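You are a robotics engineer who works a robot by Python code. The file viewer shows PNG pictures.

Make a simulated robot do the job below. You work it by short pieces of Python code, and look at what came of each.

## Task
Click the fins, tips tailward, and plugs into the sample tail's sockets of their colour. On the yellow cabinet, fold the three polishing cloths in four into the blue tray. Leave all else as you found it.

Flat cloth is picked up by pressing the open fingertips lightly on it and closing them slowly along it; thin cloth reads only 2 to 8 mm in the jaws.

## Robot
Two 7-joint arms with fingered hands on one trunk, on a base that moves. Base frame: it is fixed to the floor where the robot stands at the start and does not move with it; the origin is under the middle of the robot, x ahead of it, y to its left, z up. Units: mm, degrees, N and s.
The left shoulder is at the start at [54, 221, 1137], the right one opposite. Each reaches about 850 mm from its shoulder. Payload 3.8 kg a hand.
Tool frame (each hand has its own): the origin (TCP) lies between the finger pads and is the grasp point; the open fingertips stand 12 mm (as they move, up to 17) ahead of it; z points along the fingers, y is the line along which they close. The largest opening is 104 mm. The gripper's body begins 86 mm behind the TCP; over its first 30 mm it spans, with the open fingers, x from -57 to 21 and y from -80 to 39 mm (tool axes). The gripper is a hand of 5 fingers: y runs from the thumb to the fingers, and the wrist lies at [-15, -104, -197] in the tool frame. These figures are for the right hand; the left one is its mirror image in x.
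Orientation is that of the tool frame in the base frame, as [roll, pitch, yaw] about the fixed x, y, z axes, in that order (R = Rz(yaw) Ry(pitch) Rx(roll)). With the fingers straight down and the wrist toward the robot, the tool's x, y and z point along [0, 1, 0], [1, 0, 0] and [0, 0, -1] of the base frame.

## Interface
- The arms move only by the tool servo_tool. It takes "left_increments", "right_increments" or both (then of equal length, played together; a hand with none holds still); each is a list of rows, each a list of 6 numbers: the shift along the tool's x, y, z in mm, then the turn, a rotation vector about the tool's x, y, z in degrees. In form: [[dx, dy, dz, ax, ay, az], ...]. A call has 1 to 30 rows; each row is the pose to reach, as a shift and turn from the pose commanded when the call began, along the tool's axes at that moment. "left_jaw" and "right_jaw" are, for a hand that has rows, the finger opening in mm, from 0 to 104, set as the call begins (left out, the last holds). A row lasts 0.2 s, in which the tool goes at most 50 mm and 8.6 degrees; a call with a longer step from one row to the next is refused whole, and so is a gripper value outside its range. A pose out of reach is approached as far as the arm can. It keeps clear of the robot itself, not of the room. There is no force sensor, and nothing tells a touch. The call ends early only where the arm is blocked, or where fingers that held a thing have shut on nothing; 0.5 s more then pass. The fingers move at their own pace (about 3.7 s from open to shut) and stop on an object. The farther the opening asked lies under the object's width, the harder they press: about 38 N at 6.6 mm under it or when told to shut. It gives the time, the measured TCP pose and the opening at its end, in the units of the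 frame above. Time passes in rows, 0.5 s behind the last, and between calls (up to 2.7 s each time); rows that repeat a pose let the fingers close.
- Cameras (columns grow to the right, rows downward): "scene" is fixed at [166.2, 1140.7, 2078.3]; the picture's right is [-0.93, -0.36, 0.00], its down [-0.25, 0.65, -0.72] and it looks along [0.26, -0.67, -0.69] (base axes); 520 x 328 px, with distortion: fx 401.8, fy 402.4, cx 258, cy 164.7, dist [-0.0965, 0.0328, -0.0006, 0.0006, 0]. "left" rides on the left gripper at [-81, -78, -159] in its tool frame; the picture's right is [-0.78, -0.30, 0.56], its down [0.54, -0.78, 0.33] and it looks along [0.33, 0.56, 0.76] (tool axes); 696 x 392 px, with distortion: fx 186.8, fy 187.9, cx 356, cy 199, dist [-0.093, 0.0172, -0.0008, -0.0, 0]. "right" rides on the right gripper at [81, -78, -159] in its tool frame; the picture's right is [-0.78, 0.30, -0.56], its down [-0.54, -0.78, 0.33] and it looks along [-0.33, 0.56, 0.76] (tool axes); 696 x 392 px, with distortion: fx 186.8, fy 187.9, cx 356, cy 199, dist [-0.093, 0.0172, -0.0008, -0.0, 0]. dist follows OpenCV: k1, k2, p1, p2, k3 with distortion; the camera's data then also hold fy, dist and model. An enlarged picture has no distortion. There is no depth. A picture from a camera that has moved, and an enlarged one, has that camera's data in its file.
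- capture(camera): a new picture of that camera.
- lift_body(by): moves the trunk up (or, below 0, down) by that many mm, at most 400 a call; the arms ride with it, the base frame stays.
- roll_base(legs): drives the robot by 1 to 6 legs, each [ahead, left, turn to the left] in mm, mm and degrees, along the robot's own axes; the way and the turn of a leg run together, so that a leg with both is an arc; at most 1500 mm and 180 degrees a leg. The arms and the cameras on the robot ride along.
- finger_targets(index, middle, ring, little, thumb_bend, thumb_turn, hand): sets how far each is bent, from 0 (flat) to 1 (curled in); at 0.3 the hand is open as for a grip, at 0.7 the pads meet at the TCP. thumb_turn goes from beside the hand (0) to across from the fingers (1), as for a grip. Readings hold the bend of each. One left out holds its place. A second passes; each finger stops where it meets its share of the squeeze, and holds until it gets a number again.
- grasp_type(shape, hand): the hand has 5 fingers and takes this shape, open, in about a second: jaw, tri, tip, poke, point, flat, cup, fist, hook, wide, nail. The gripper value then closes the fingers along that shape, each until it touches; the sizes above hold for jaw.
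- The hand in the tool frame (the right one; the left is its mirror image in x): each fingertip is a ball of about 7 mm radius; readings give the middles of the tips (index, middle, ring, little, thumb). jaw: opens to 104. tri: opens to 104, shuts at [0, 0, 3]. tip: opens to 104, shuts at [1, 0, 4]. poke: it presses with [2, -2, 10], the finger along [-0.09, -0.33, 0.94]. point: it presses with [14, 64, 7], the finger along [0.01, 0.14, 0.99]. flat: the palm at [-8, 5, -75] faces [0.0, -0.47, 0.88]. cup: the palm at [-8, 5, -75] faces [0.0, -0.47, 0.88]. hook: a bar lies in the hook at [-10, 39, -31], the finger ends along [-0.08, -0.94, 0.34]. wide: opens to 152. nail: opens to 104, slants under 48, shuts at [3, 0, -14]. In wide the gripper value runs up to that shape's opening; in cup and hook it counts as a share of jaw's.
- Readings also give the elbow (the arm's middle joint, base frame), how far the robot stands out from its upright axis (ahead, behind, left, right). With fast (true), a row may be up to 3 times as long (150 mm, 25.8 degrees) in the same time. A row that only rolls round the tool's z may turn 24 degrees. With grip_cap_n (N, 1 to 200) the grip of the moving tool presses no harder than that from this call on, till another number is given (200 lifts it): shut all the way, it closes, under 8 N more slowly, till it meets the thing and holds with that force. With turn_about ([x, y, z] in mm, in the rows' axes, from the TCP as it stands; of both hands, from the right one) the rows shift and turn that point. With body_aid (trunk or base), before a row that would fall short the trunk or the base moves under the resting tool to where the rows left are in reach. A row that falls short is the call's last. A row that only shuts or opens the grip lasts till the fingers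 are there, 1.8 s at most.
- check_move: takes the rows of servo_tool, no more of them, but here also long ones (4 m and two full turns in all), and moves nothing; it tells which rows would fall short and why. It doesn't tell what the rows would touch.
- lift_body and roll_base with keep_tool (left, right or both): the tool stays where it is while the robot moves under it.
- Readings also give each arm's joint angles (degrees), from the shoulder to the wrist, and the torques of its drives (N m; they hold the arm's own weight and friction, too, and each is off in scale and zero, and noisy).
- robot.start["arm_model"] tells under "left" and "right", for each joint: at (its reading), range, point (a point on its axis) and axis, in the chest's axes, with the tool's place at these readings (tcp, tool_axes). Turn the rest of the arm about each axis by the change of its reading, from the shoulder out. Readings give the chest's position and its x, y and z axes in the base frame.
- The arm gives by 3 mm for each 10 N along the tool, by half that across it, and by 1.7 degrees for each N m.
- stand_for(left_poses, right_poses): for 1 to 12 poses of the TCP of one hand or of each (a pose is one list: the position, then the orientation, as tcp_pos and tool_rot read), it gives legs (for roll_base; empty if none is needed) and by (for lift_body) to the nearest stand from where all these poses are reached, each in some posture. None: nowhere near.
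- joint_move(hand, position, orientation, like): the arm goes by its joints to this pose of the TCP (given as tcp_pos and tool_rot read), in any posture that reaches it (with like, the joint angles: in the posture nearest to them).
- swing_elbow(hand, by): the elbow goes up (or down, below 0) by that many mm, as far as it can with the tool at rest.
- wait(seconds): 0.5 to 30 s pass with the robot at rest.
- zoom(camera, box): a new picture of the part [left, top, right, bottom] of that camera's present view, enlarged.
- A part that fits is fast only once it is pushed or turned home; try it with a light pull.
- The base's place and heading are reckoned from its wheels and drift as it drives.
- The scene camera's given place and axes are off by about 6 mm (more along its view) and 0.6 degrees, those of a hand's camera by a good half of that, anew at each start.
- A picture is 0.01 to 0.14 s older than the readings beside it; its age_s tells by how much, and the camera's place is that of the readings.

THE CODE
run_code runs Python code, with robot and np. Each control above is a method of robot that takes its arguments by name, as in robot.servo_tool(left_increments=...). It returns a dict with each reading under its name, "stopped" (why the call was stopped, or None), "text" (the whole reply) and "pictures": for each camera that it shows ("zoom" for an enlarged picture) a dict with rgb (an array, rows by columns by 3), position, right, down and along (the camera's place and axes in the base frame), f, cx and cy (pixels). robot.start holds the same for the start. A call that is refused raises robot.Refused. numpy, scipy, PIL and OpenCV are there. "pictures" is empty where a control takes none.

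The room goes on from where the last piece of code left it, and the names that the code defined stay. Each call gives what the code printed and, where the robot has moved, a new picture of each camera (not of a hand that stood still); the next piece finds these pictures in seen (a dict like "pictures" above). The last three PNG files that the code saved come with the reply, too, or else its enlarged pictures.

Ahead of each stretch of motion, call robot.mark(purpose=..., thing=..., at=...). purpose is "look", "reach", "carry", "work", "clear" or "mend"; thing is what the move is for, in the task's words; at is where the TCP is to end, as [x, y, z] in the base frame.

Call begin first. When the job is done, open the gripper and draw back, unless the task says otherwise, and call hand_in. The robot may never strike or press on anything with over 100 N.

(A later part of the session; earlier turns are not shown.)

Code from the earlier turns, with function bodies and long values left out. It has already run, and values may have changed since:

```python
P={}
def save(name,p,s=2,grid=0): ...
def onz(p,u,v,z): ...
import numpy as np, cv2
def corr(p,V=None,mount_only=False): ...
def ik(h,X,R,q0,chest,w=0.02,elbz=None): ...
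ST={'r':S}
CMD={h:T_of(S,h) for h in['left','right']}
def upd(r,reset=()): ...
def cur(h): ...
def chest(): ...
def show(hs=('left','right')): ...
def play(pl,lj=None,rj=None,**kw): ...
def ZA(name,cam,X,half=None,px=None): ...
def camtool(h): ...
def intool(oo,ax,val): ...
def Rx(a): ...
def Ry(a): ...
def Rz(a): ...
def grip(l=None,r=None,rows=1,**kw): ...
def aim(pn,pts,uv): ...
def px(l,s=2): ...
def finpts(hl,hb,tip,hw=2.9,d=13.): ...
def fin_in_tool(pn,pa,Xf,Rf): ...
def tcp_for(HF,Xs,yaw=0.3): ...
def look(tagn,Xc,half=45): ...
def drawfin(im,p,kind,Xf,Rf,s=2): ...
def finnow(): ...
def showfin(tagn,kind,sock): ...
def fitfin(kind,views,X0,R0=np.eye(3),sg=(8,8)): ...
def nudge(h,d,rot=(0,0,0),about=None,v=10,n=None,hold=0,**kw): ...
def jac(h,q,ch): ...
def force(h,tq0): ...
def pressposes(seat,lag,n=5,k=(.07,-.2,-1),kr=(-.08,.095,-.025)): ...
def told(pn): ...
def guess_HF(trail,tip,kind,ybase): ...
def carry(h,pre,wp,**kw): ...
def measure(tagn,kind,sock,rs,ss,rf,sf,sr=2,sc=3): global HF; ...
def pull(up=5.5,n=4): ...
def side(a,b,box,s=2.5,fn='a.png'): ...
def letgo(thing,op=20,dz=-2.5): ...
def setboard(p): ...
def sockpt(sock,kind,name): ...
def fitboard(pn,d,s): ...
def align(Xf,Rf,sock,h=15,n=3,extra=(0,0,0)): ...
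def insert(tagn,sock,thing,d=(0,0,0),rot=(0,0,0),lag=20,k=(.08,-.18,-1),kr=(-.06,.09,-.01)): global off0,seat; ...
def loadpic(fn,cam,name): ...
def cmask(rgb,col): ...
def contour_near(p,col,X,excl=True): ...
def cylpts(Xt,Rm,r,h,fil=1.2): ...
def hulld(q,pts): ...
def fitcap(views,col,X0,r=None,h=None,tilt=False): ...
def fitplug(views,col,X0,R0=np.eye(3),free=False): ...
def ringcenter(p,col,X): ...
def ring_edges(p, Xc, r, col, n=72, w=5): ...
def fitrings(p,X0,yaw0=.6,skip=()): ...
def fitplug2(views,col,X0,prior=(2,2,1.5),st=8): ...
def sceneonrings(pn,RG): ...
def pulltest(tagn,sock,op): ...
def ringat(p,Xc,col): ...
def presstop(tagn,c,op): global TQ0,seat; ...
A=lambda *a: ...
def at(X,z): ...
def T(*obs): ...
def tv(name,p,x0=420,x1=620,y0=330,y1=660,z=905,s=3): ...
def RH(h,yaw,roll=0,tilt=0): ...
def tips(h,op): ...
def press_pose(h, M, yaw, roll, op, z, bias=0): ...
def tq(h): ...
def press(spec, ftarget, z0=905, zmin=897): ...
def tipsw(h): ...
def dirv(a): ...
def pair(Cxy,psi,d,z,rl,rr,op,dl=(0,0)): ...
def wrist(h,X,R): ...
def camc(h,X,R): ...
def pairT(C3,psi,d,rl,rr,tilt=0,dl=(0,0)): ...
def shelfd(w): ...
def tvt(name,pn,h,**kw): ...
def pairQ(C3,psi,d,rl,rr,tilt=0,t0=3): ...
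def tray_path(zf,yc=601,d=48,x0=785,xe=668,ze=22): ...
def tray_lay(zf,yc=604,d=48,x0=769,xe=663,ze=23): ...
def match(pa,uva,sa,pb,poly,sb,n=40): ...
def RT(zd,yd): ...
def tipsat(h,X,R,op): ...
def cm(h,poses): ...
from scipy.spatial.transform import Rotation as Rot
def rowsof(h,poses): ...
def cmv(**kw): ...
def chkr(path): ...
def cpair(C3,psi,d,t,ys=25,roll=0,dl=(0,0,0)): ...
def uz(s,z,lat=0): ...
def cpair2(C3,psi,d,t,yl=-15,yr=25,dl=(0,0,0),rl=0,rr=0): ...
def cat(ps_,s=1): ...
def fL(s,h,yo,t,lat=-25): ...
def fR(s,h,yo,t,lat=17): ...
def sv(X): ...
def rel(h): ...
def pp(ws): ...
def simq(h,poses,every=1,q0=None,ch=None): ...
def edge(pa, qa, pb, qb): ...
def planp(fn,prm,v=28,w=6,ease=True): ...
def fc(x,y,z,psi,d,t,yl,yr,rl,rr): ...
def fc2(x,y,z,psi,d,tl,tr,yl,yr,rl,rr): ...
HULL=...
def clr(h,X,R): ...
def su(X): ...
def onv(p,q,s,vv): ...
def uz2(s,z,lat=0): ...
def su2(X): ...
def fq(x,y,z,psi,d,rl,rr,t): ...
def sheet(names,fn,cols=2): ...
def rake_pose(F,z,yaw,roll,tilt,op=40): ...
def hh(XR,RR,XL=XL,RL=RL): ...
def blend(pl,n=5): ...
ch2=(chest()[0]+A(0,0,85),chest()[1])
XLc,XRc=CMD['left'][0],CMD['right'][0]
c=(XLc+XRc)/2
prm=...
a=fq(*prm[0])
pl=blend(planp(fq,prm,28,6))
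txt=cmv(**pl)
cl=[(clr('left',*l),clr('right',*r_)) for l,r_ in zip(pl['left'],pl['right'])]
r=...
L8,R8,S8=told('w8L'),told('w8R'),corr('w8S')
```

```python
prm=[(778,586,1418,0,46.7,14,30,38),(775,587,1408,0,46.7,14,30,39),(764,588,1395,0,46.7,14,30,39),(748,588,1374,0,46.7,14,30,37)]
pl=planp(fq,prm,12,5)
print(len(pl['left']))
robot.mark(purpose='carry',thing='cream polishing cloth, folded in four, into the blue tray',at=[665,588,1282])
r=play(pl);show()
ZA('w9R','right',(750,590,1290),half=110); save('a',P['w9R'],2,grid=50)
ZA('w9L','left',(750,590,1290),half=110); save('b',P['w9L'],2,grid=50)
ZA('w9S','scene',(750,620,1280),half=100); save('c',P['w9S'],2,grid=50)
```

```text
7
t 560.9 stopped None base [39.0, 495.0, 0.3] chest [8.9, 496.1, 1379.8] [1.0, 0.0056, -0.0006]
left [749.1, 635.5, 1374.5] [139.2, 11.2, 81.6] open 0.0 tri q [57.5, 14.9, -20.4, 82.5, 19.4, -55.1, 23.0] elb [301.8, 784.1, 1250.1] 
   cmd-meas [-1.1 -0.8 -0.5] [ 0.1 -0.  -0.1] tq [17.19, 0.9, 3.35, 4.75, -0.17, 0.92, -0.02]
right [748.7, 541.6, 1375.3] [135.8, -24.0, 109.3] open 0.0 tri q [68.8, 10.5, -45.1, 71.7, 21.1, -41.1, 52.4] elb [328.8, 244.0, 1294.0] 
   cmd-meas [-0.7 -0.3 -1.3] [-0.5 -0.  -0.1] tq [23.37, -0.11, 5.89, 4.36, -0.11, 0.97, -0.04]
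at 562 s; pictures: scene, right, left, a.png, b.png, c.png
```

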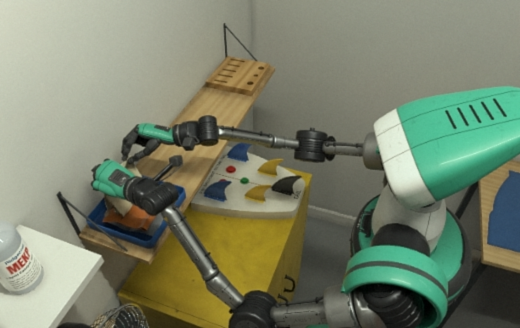

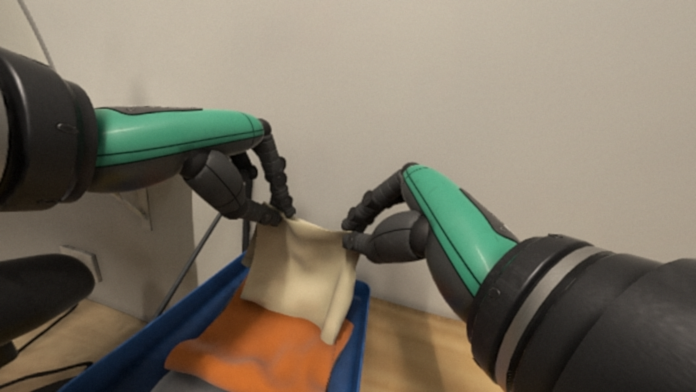

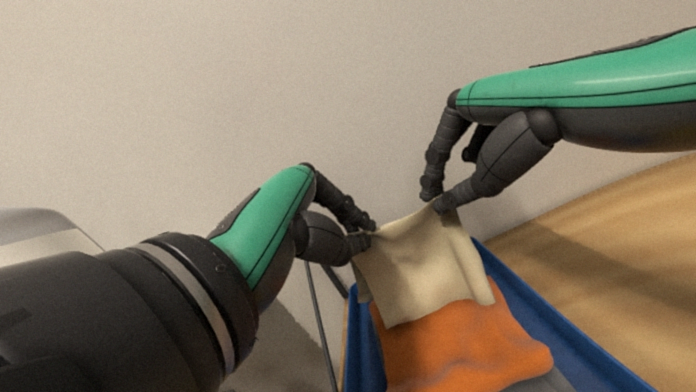

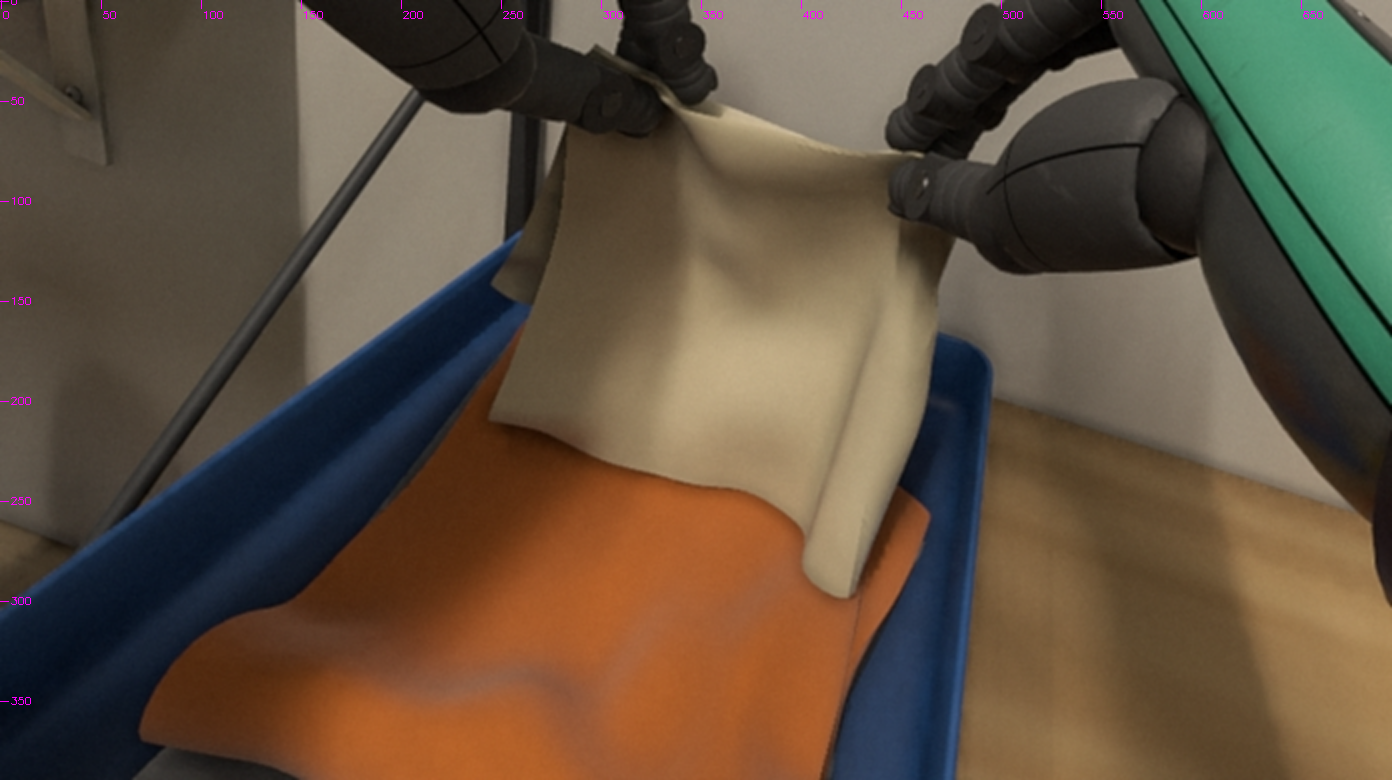

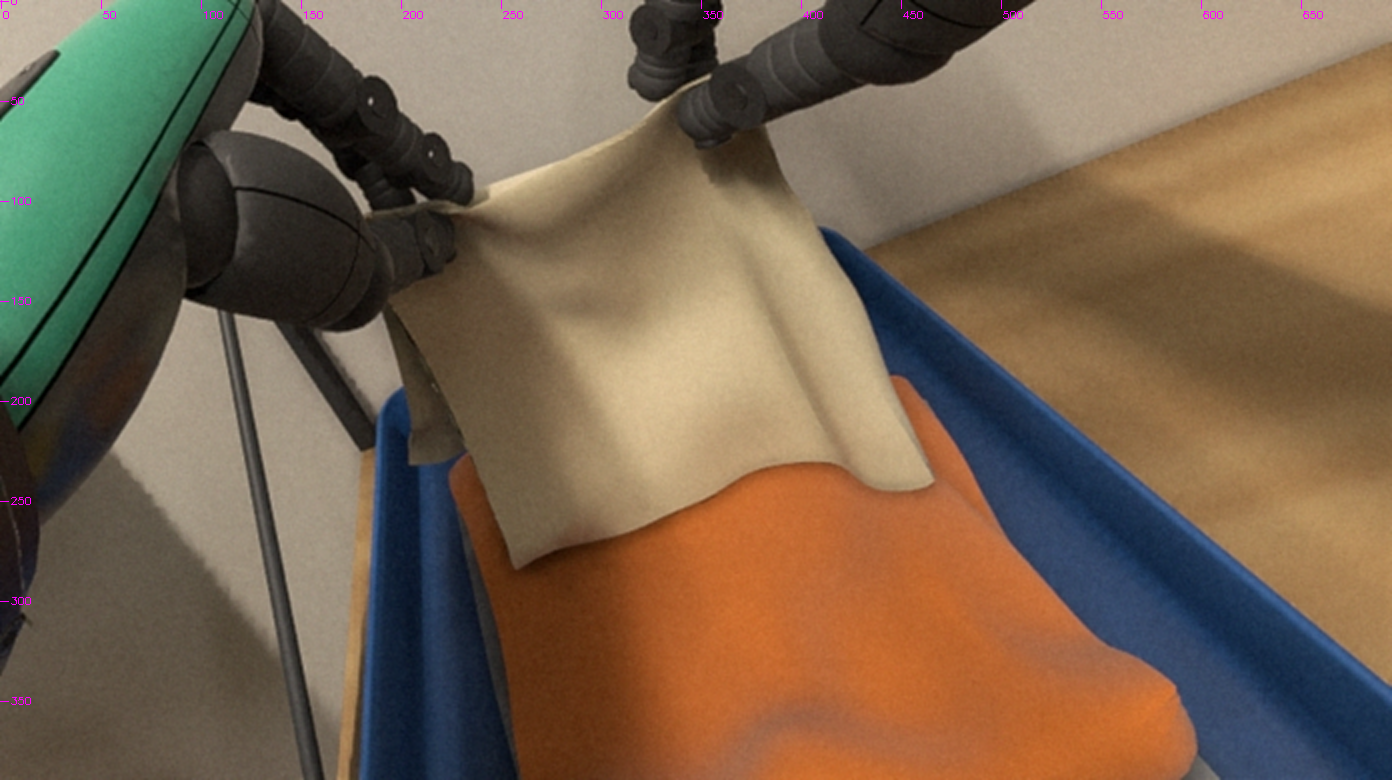

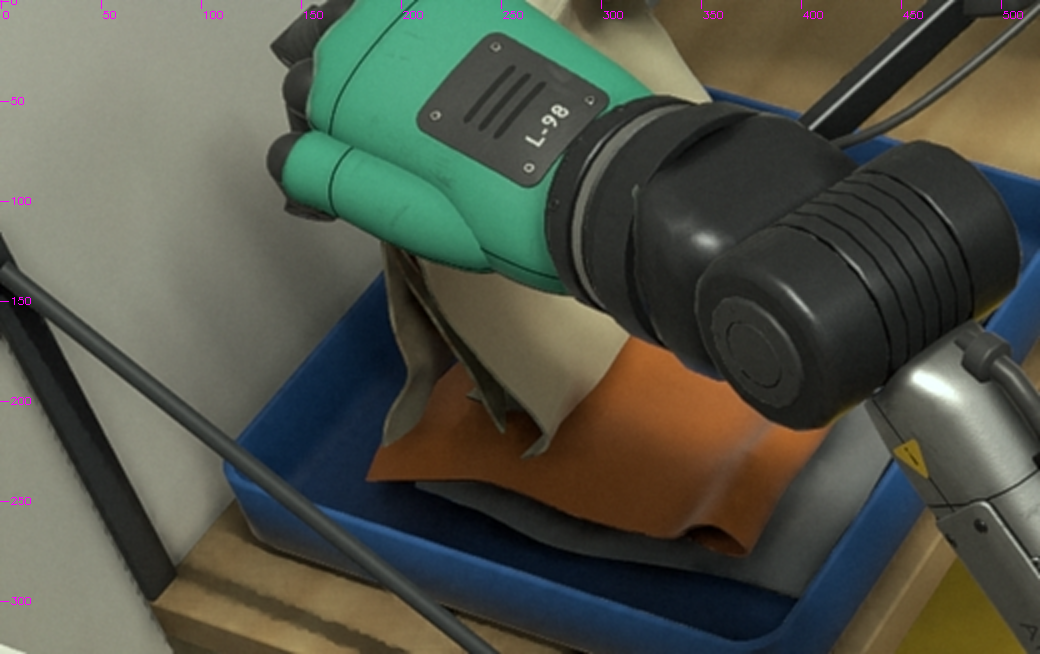

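```python
L9,R9,S9=told('w9L'),told('w9R'),corr('w9S')
for z in (1255,1262,1270): print(z,'R tube',onz(R9,*px((845,597)),z),'notch',onz(R9,*px((803,528)),z),'mid',onz(R9,*px((700,486)),z),'left',onz(R9,*px((489,420)),z),'S corner',onz(S9,*px((523,457)),z),onz(S9,*px((548,440)),z),onz(S9,*px((470,397)),z))
ZA('w9R2','right',(735,540,1275),half=45); save('a',P['w9R2'],2)
ZA('w9L2','left',(735,545,1275),half=50); save('b',P['w9L2'],2)
ZA('w9S2','scene',(750,650,1270),half=45); save('c',P['w9S2'],2)
```

```text
1255 R tube [ 715.9  532.2 1255. ] notch [ 730.2  549.8 1255. ] mid [ 732.1  584.1 1255. ] left [ 730.1  654.1 1255. ] S corner [ 737.9  650.9 1255. ] [ 734.3  642.4 1255. ] [ 768.   635.9 1255. ]
1262 R tube [ 711.2  532.3 1262. ] notch [ 725.   549.3 1262. ] mid [ 726.8  582.4 1262. ] left [ 724.9  650.1 1262. ] S corner [ 733.   655.1 1262. ] [ 729.5  646.7 1262. ] [ 762.9  640.2 1262. ]
1270 R tube [ 705.8  532.3 1270. ] notch [ 719.1  548.7 1270. ] mid [ 720.9  580.5 1270. ] left [ 719.   645.4 1270. ] S corner [ 727.5  659.8 1270. ] [ 724.   651.5 1270. ] [ 757.1  645.1 1270. ]
at 562 s; pictures: a.png, b.png, c.png
```

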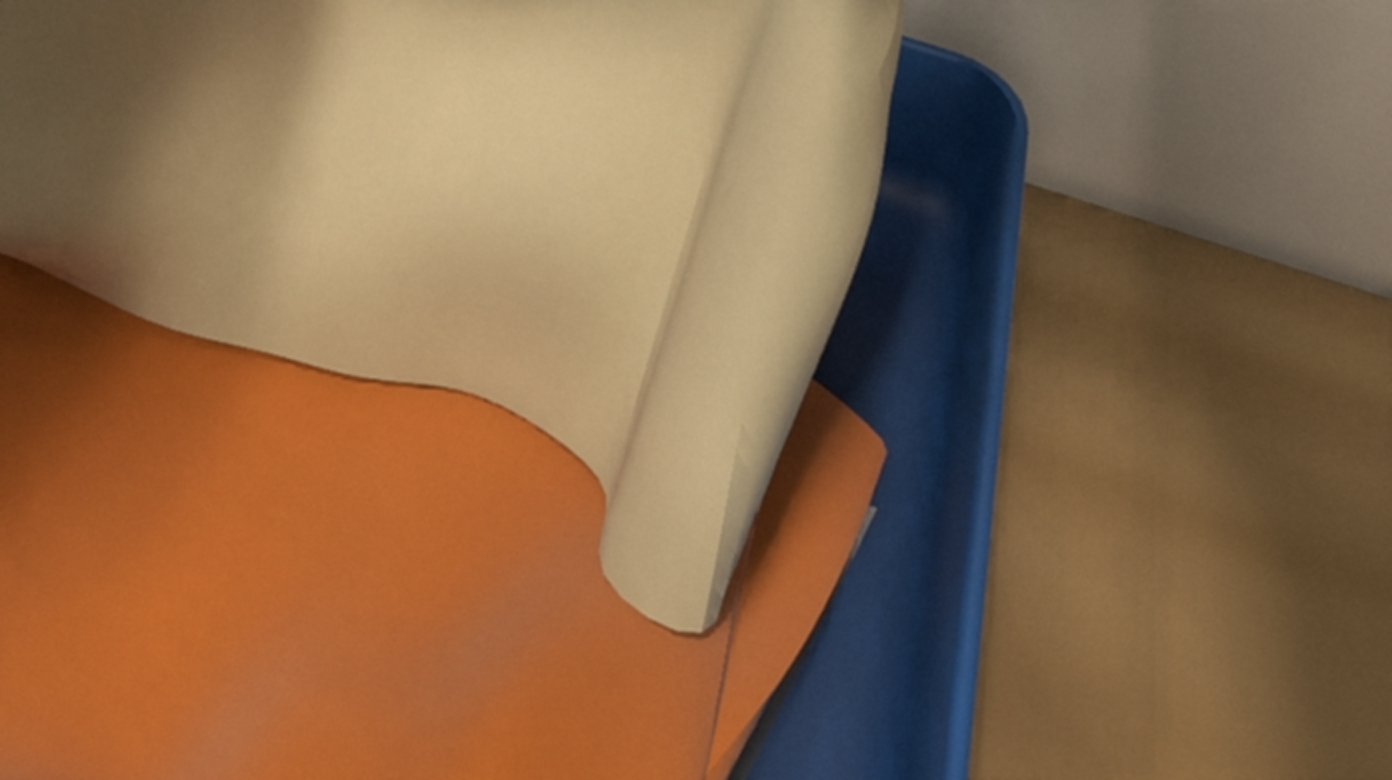

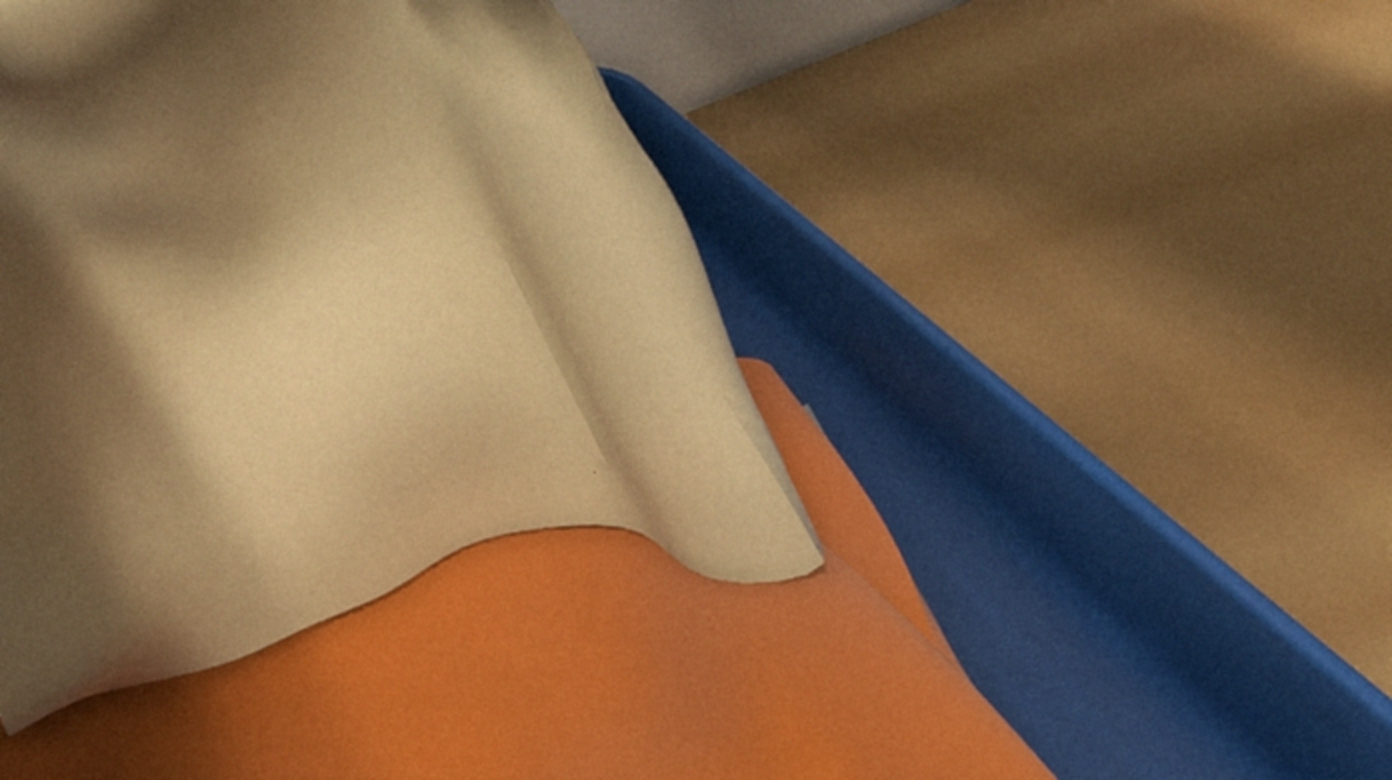

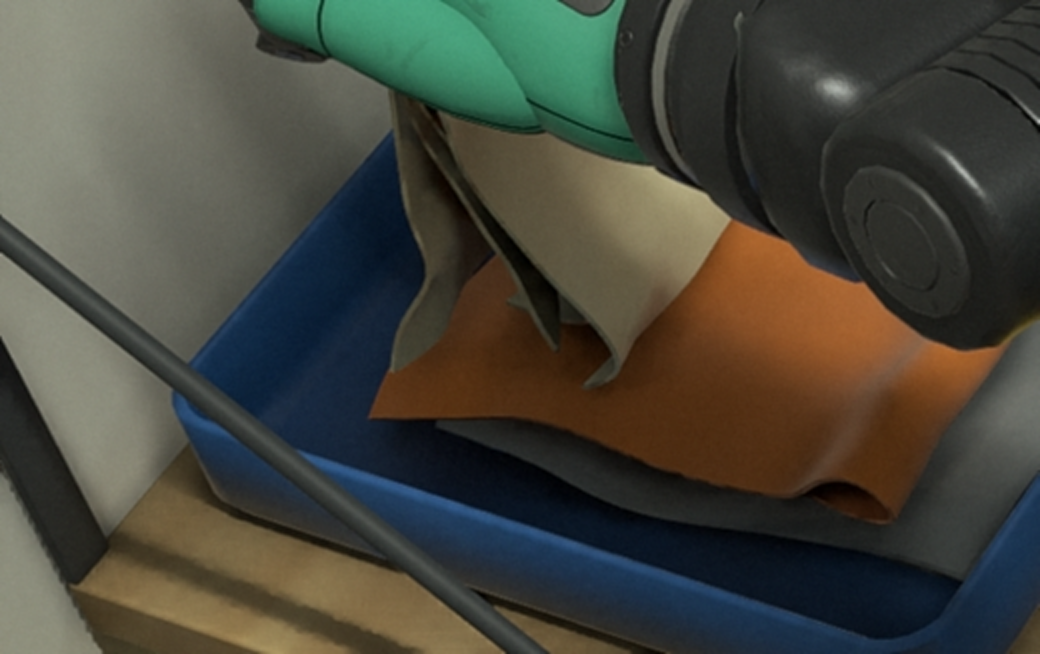

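```python
prm=[(748,588,1374,0,46.7,14,30,37),(756,588,1402,0,46.7,14,30,44),(778,588,1414,0,46.7,14,30,53),(791,588,1410,0,46.7,14,30,59)]
pl=planp(fq,prm,16,5)
txt=cmv(**pl);print(len(pl['left']),txt[:60])
simq('right',pl['right'],2);simq('left',pl['left'],3)
H2=[(p,r) for p,r in HULL if not(p[0]==54 and p[2]==0)]
for h in ('left','right'):
    X,R=pl[h][-1];print(h,'xmax',round(max((X+R@A((1 if h=='left' else -1)*p[0],p[1],p[2]))[0]+r for p,r in H2)),'zmin',round(min((X+R@A((1 if h=='left' else -1)*p[0],p[1],p[2]))[2]-r for p,r in H2)),'cam',camc(h,X,R).round(),[(X+R@np.array(t)).round().tolist() for t in ST['r'][h+'_fingertips']])
```

```text
7 every row is in reach
left fingertips at the last pose, as n
r [ 748.  541. 1379.] [ 69.  11. -45.  72.  21. -41.  52.] 0.0 elb [ 329.  244. 1295.] wr [ 561.  433. 1434.]
r [ 757.  541. 1403.] [ 69.  10. -45.  71.  16. -35.  53.] 0.0 elb [ 330.  247. 1296.] wr [ 565.  433. 1436.]
r [ 780.  541. 1414.] [ 68.   6. -42.  64.   6. -23.  54.] 0.0 elb [ 330.  263. 1292.] wr [ 585.  433. 1415.]
r [ 791.  541. 1410.] [ 66.   3. -38.  59.  -2. -15.  54.] 0.0 elb [ 327.  279. 1283.] wr [ 597.  433. 1394.]
l [ 748.  635. 1379.] [ 57.  15. -20.  83.  19. -55.  23.] 0.0 elb [ 302.  784. 1250.] wr [ 546.  696. 1453.]
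l [ 768.  635. 1411.] [ 57.  14. -20.  80.  16. -42.  22.] 0.0 elb [ 303.  780. 1250.] wr [ 556.  696. 1444.]
l [ 791.  635. 1410.] [ 56.  12. -20.  75.  12. -26.  21.] 0.0 elb [ 301.  771. 1241.] wr [ 576.  696. 1406.]
left xmax 808 zmin 1356 cam [ 588.  592. 1425.] [[793.0, 624.0, 1410.0], [797.0, 643.0, 1413.0], [738.0, 674.0, 1433.0], [735.0, 687.0, 1432.0], [789.0, 635.0, 1400.0]]
right xmax 813 zmin 1344 cam [ 584.  532. 1427.] [[794.0, 550.0, 1415.0], [800.0, 540.0, 1412.0], [750.0, 488.0, 1426.0], [750.0, 474.0, 1423.0], [790.0, 543.0, 1402.0]]
at 562 s; pictures: scene
```

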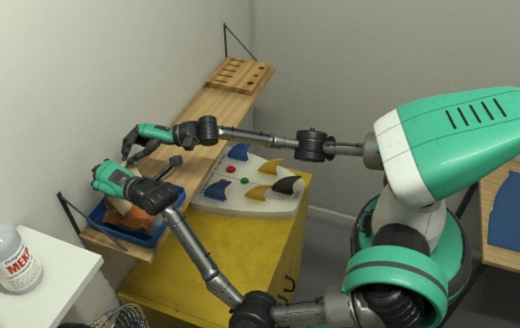

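```python
prm=[(748,588,1374,0,46.7,14,30,37),(756,588,1402,0,46.7,14,30,44),(778,588,1414,0,46.7,14,30,52),(790,588,1410,0,46.7,14,30,57)]
pl=planp(fq,prm,16,5)
robot.mark(purpose='mend',thing='cream polishing cloth: set the hem further back in the blue tray',at=[790,588,1410])
r=play(pl);show()
ZA('x1R','right',(780,590,1320),half=110); save('a',P['x1R'],2,grid=50)
ZA('x1L','left',(780,590,1320),half=110); save('b',P['x1L'],2,grid=50)
ZA('x1S','scene',(770,620,1310),half=110); save('c',P['x1S'],2,grid=50)
```

```text
t 563.6 stopped None base [39.0, 495.0, 0.3] chest [8.9, 496.0, 1379.8] [1.0, 0.0056, -0.0006]
left [790.7, 635.1, 1411.0] [119.5, 7.5, 78.2] open 0.0 tri q [57.0, 12.5, -19.9, 74.6, 13.1, -28.9, 20.7] elb [303.2, 771.9, 1247.1] 
   cmd-meas [-0.7 -0.4 -1. ] [-0.1 -0.3  0. ] tq [16.96, 0.31, 3.34, 5.77, -0.29, 0.89, 0.07]
right [791.1, 540.7, 1410.7] [116.3, -16.0, 115.8] open 0.0 tri q [67.5, 4.1, -39.5, 59.3, 1.0, -17.2, 53.7] elb [328.9, 275.0, 1289.0] 
   cmd-meas [-1.1  0.6 -0.7] [-0.2 -0.   0.1] tq [24.74, -0.77, 4.84, 5.87, -0.07, 0.79, 0.04]
at 565 s; pictures: scene, right, left, a.png, b.png, c.png
```

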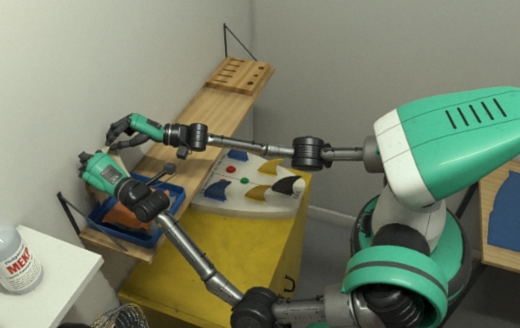

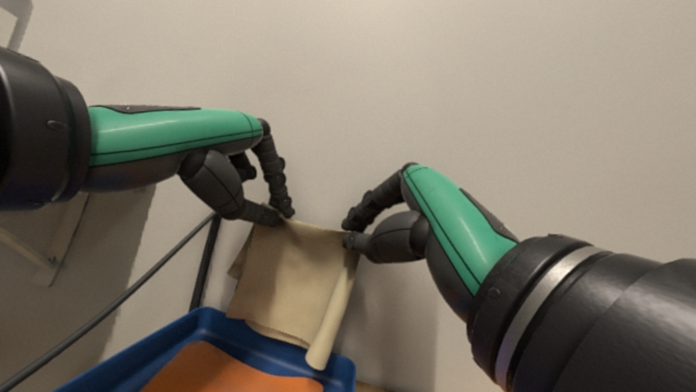

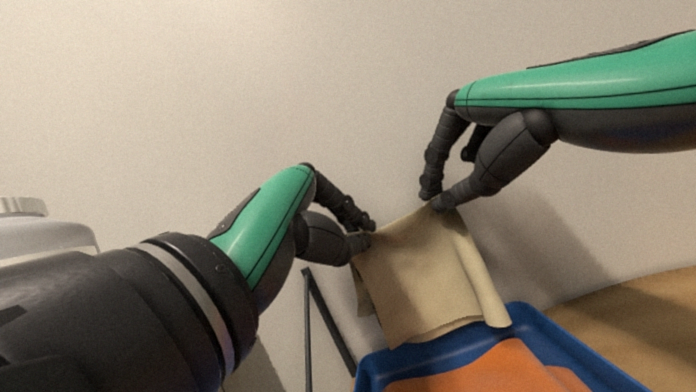

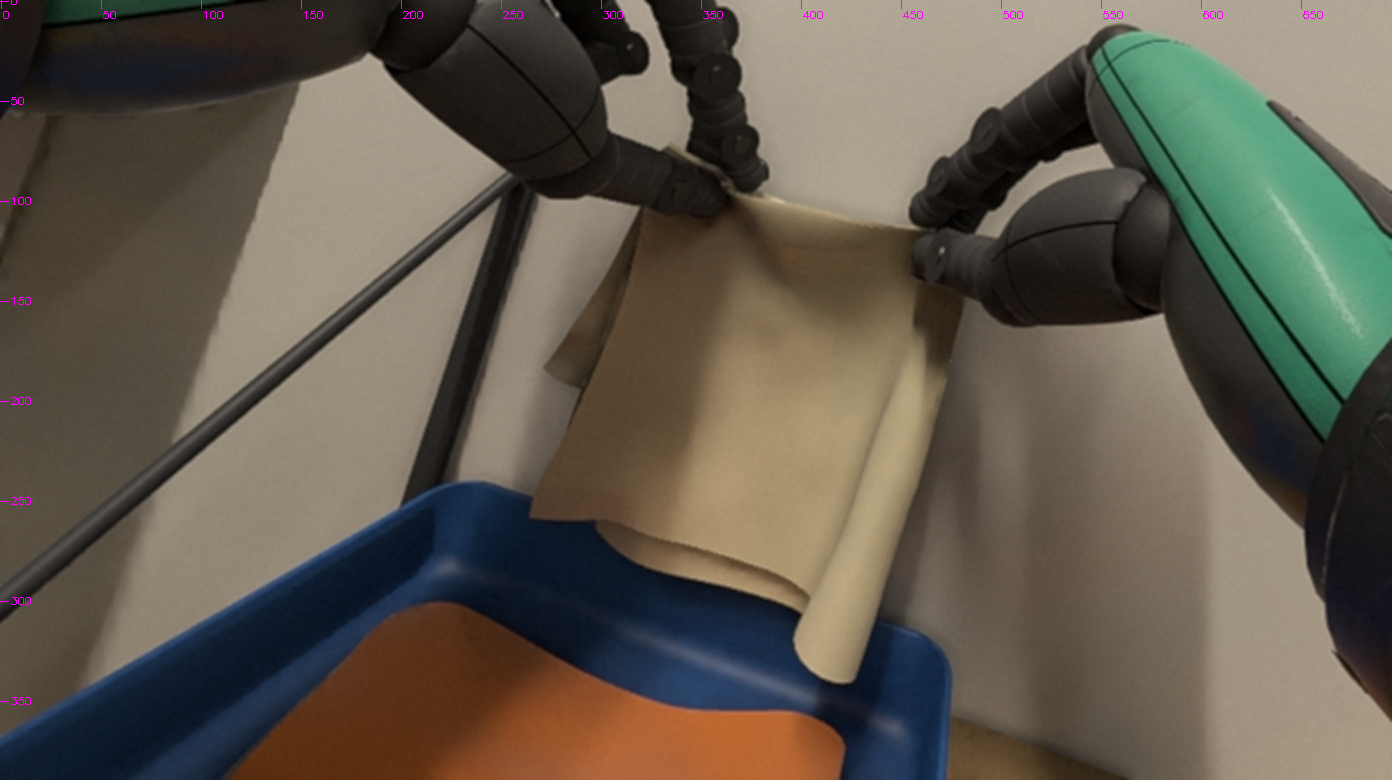

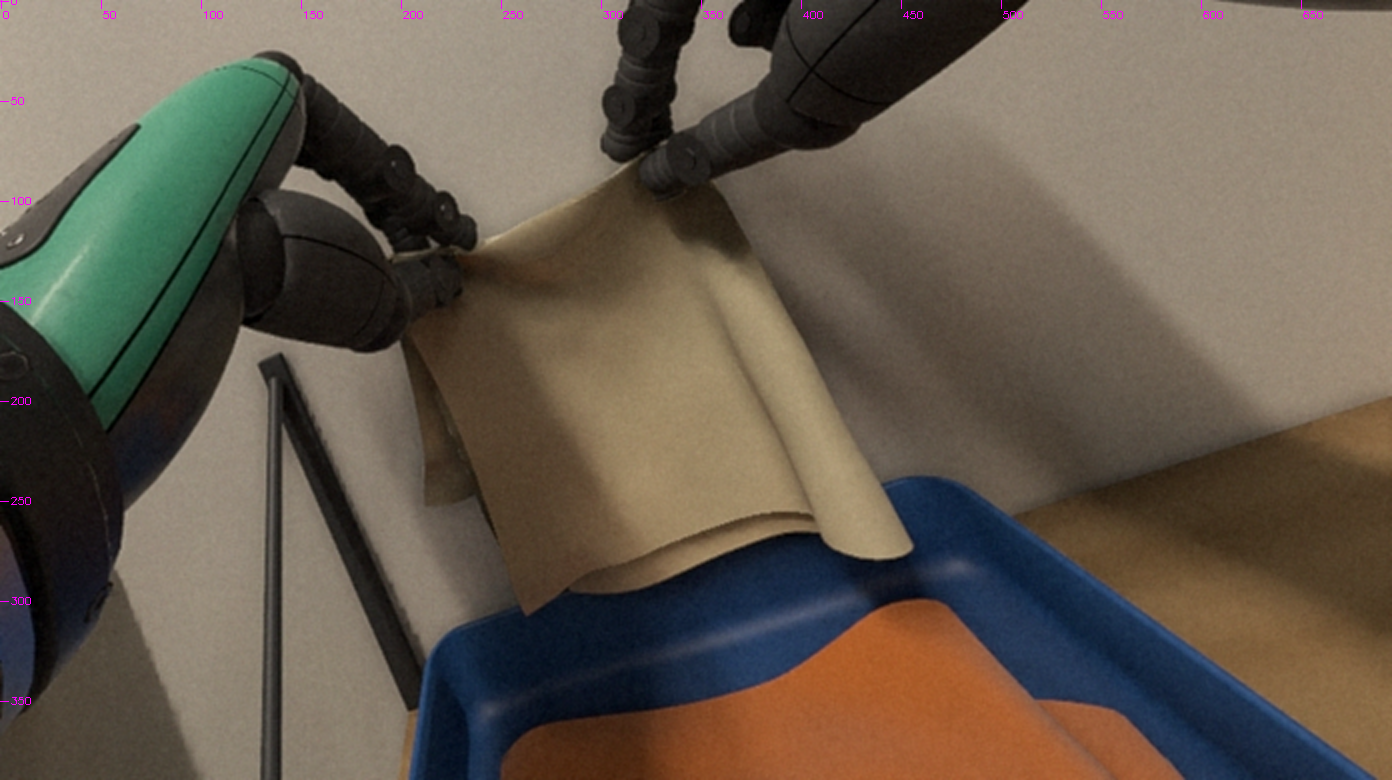

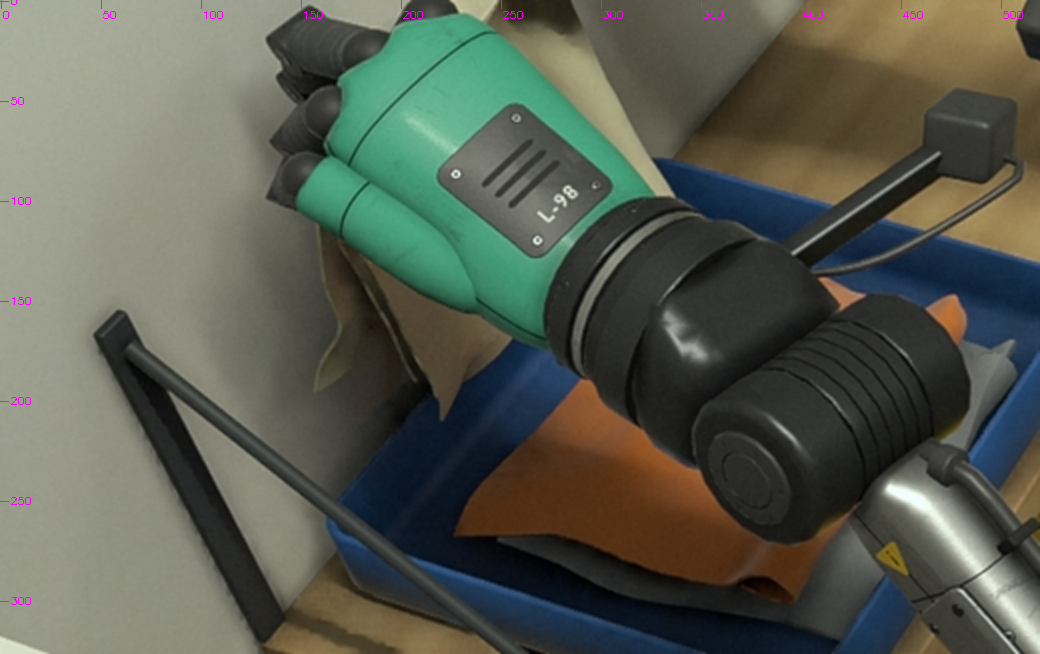

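```python
L1,R1,S1=told('x1L'),told('x1R'),corr('x1S')
print('near outer',T((R1,(530,517),2),(S1,(442,421),2)),T((L1,(527,615),2),(S1,(442,421),2)),'LR',T((L1,(527,615),2),(R1,(530,517),2)))
print('far outer',T((R1,(544,368),2),(S1,(315,390),2)),T((L1,(425,505),2),(S1,(315,390),2)))
print('tube LR',T((L1,(885,558),2),(R1,(838,684),2)))
for z in (1268,1274,1280,1286): print(z,'tube',onz(R1,*px((838,684)),z),'notch',onz(R1,*px((802,612)),z),'inner mid',onz(R1,*px((700,582)),z),'outer mid',onz(R1,*px((700,548)),z))
print('orange far edge',[onz(R1,*px(uv),z).tolist() for uv,z in(((810,713),1256),((690,708),1252),((440,602),1256))])
print('rim',[onz(R1,*px(uv),1266).tolist() for uv in((480,482),(900,626))])
for z in (1252,1256,1260): print(z,onz(R1,*px((810,713)),z),onz(S8,*px((553,316)),z))
```

```text
near outer (array([ 791.1,  650.8, 1281.5]), [2.4, 2.4]) (array([ 784.7,  656.2, 1290.1]), [2.2, 2.2]) LR (array([ 819.4,  669.2, 1257.8]), [1.8, 1.8])
far outer (array([ 812. ,  676.4, 1317.7]), [2.4, 2.4]) (array([ 805.5,  681.3, 1324.8]), [2.8, 2.8])
tube LR (array([ 821.3,  535.7, 1236.3]), [1.0, 1.0])
1268 tube [ 784.5  535.6 1268. ] notch [ 805.1  554.7 1268. ] inner mid [ 802.5  592.3 1268. ] outer mid [ 816.7  600.1 1268. ]
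1274 tube [ 777.8  535.6 1274. ] notch [ 797.7  554.  1274. ] inner mid [ 795.2  590.2 1274. ] outer mid [ 808.8  597.7 1274. ]
1280 tube [ 771.2  535.6 1280. ] notch [ 790.2  553.3 1280. ] inner mid [ 787.9  588.1 1280. ] outer mid [ 801.   595.3 1280. ]
1286 tube [ 764.5  535.5 1286. ] notch [ 782.8  552.6 1286. ] inner mid [ 780.6  586.  1286. ] outer mid [ 793.2  593.  1286. ]
orange far edge [[785.6, 541.6, 1256.0], [778.6, 577.1, 1252.0], [777.8, 663.9, 1256.0]]
rim [[813.9, 689.9, 1266.0], [816.1, 519.6, 1266.0]]
1252 [ 789.8  541.7 1252. ] [ 790.2  559.7 1252. ]
1256 [ 785.6  541.6 1256. ] [ 787.2  562.5 1256. ]
1260 [ 781.4  541.4 1260. ] [ 784.2  565.3 1260. ]
at 565 s; pictures: none, as the robot has not moved
```

```python
prm=[(790,588,1410,0,46.7,14,30,57),(789,588,1395,0,46.7,14,30,57),(783,588,1389,0,46.7,14,30,57),(770,588,1385,0,46.7,14,30,56),(753,588,1374,0,46.7,14,30,53)]
pl=planp(fq,prm,9,5);print(len(pl['left']))
robot.mark(purpose='carry',thing='cream polishing cloth, folded in four, into the blue tray',at=[665,588,1282])
r=play(pl);show()
ZA('x2R','right',(765,590,1300),half=105); save('a',P['x2R'],2,grid=50)
ZA('x2L','left',(765,590,1300),half=105); save('b',P['x2L'],2,grid=50)
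ZA('x2S','scene',(770,640,1280),half=60); save('c',P['x2S'],2,grid=50)
```

```text
9
t 566.8 stopped None base [39.0, 495.0, 0.3] chest [9.0, 496.1, 1379.5] [1.0, 0.0056, -0.0006]
left [754.1, 635.6, 1374.6] [123.2, 8.3, 78.9] open 0.0 tri q [48.6, 15.0, -19.2, 86.6, 11.1, -35.7, 24.0] elb [279.0, 785.2, 1212.0] 
   cmd-meas [-1.1 -0.9 -0.6] [-0.1 -0.  -0.2] tq [16.26, 1.48, 3.24, 4.98, -0.21, 0.97, 0.01]
right [754.0, 542.1, 1374.8] [120.2, -17.5, 114.9] open 0.0 tri q [59.9, 8.5, -40.5, 73.6, 0.9, -25.9, 55.3] elb [312.9, 253.1, 1252.9] 
   cmd-meas [-1.  -0.8 -0.8] [ 0.  -0.1 -0.2] tq [23.27, -0.55, 4.92, 5.17, -0.2, 0.77, 0.05]
at 567 s; pictures: scene, right, left, a.png, b.png, c.png
```

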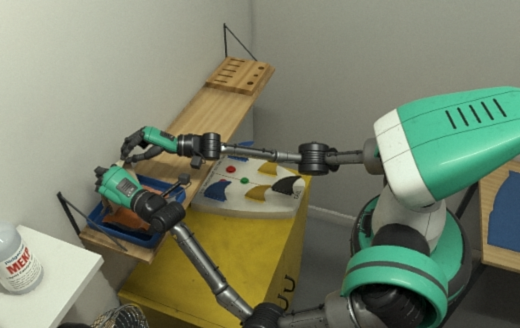

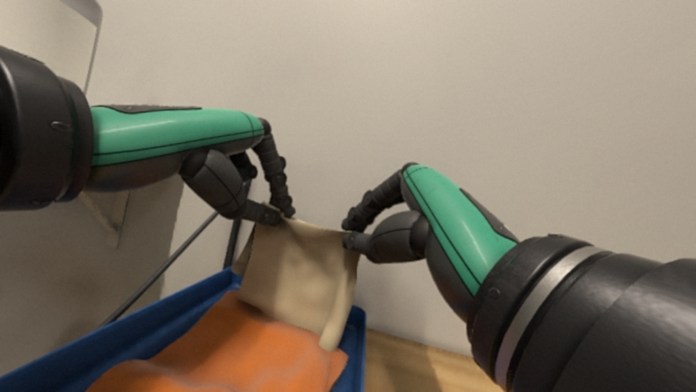

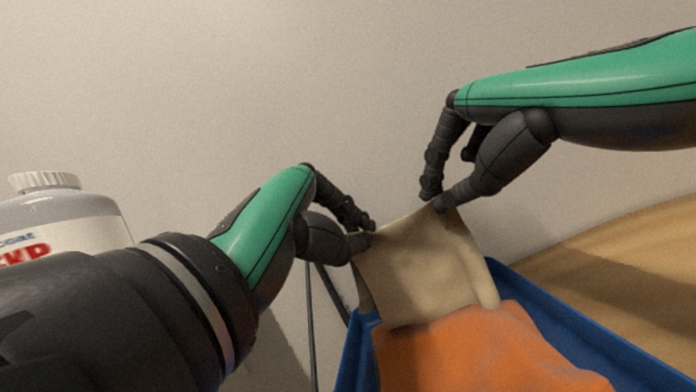

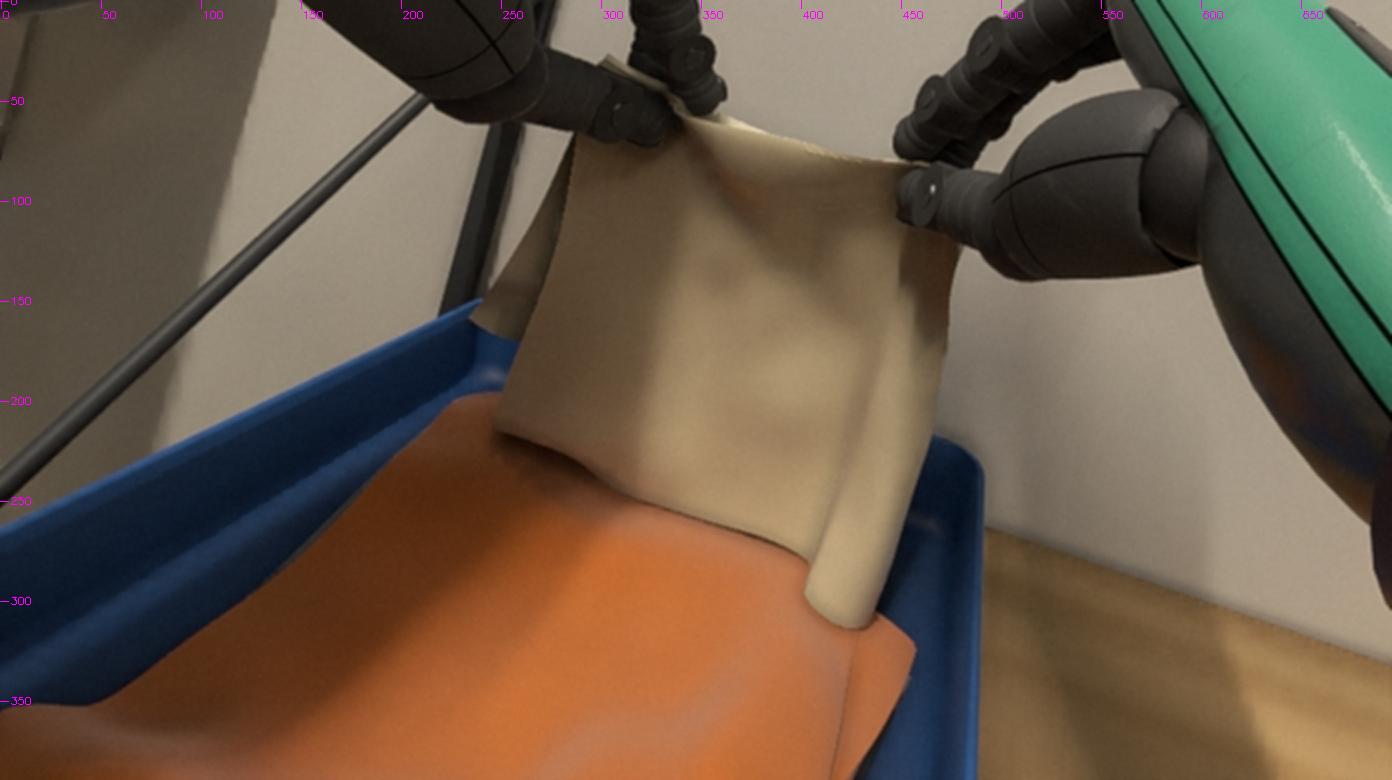

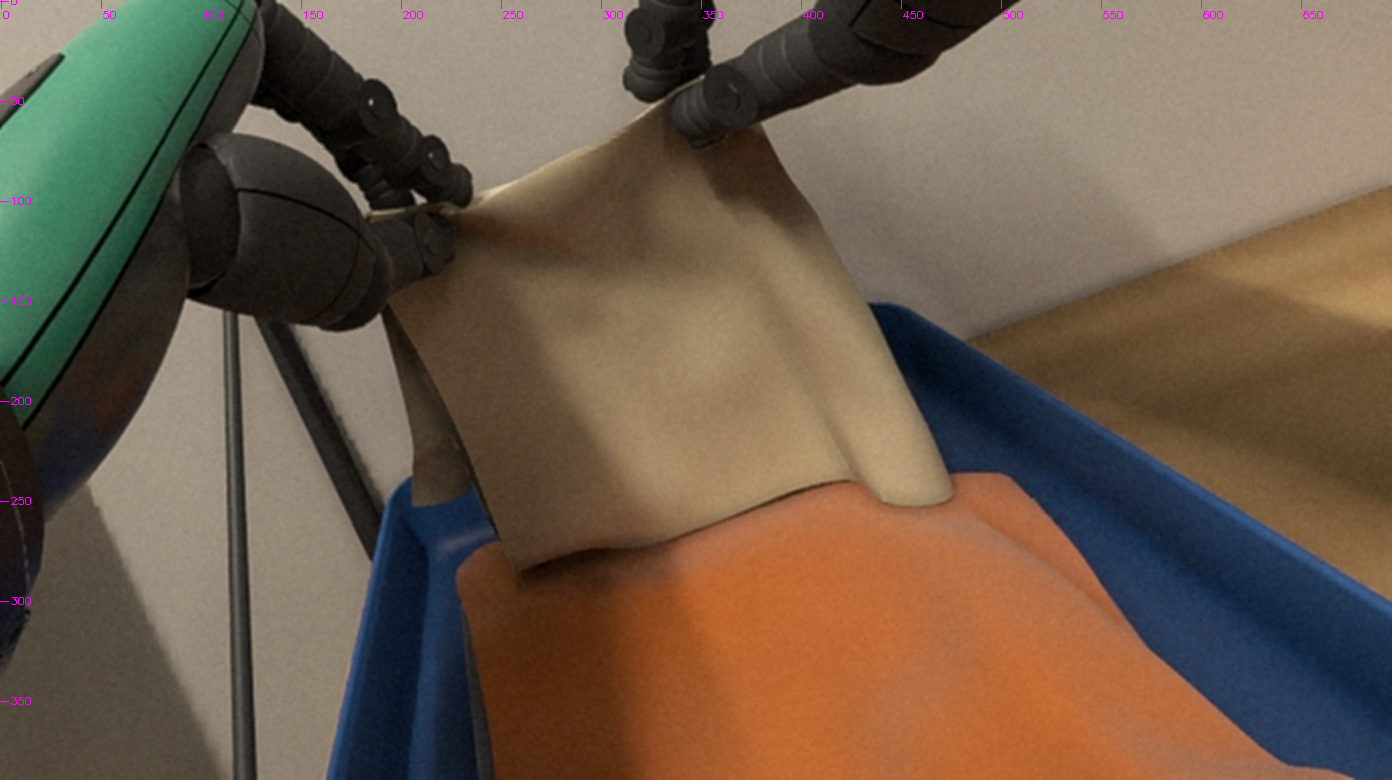

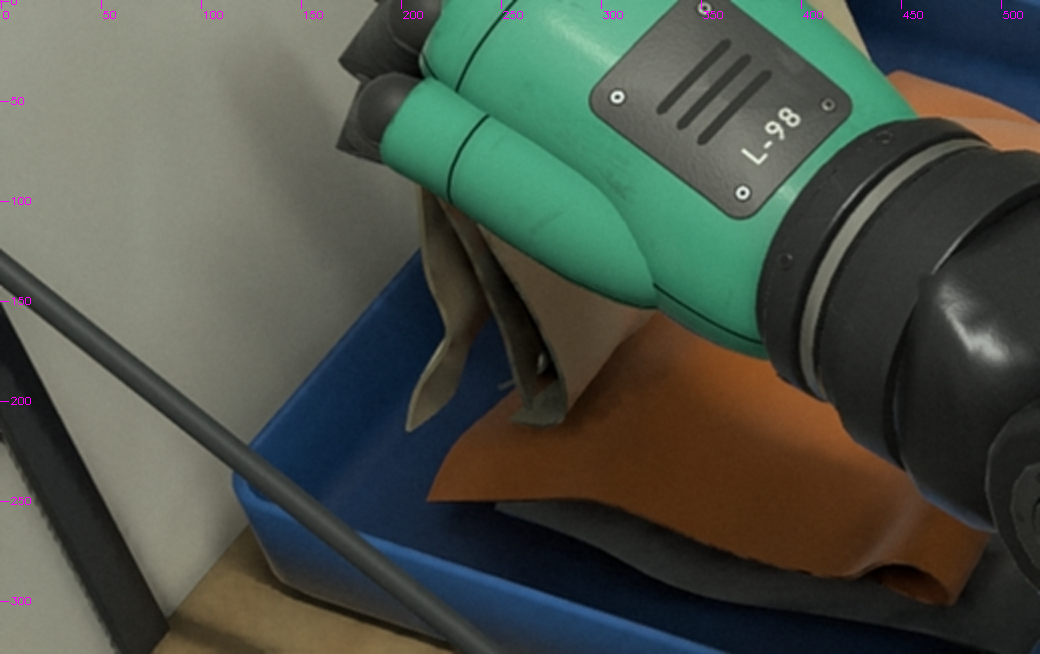

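```python
L2,R2,S2=told('x2L'),told('x2R'),corr('x2S')
for z in (1254,1260): print(z,'R tube',onz(R2,*px((850,629)),z),'notch',onz(R2,*px((808,560)),z),'mid',onz(R2,*px((700,520)),z),'left',onz(R2,*px((494,430)),z),'S corner',onz(S2,*px((511,421)),z),onz(S2,*px((562,422)),z),onz(S2,*px((499,387)),z))
print('far outer',T((R2,(469,318),2),(S2,(409,431),2)))
ZA('x2R2','right',(755,540,1275),half=45); save('a',P['x2R2'],2)
ZA('x2L2','left',(755,545,1275),half=50); save('b',P['x2L2'],2)
```

```text
1254 R tube [ 740.9  530.9 1254. ] notch [ 757.5  547.7 1254. ] mid [ 757.9  581.7 1254. ] left [ 763.9  653.9 1254. ] S corner [ 775.4  649.3 1254. ] [ 764.   645.6 1254. ] [ 784.1  641.7 1254. ]
1260 R tube [ 734.2  531.  1260. ] notch [ 750.2  547.2 1260. ] mid [ 750.6  579.9 1260. ] left [ 756.3  649.4 1260. ] S corner [ 771.   652.9 1260. ] [ 759.7  649.2 1260. ] [ 779.6  645.3 1260. ]
far outer (array([ 773.3,  676.8, 1280.9]), [1.8, 1.8])
at 567 s; pictures: a.png, b.png
```

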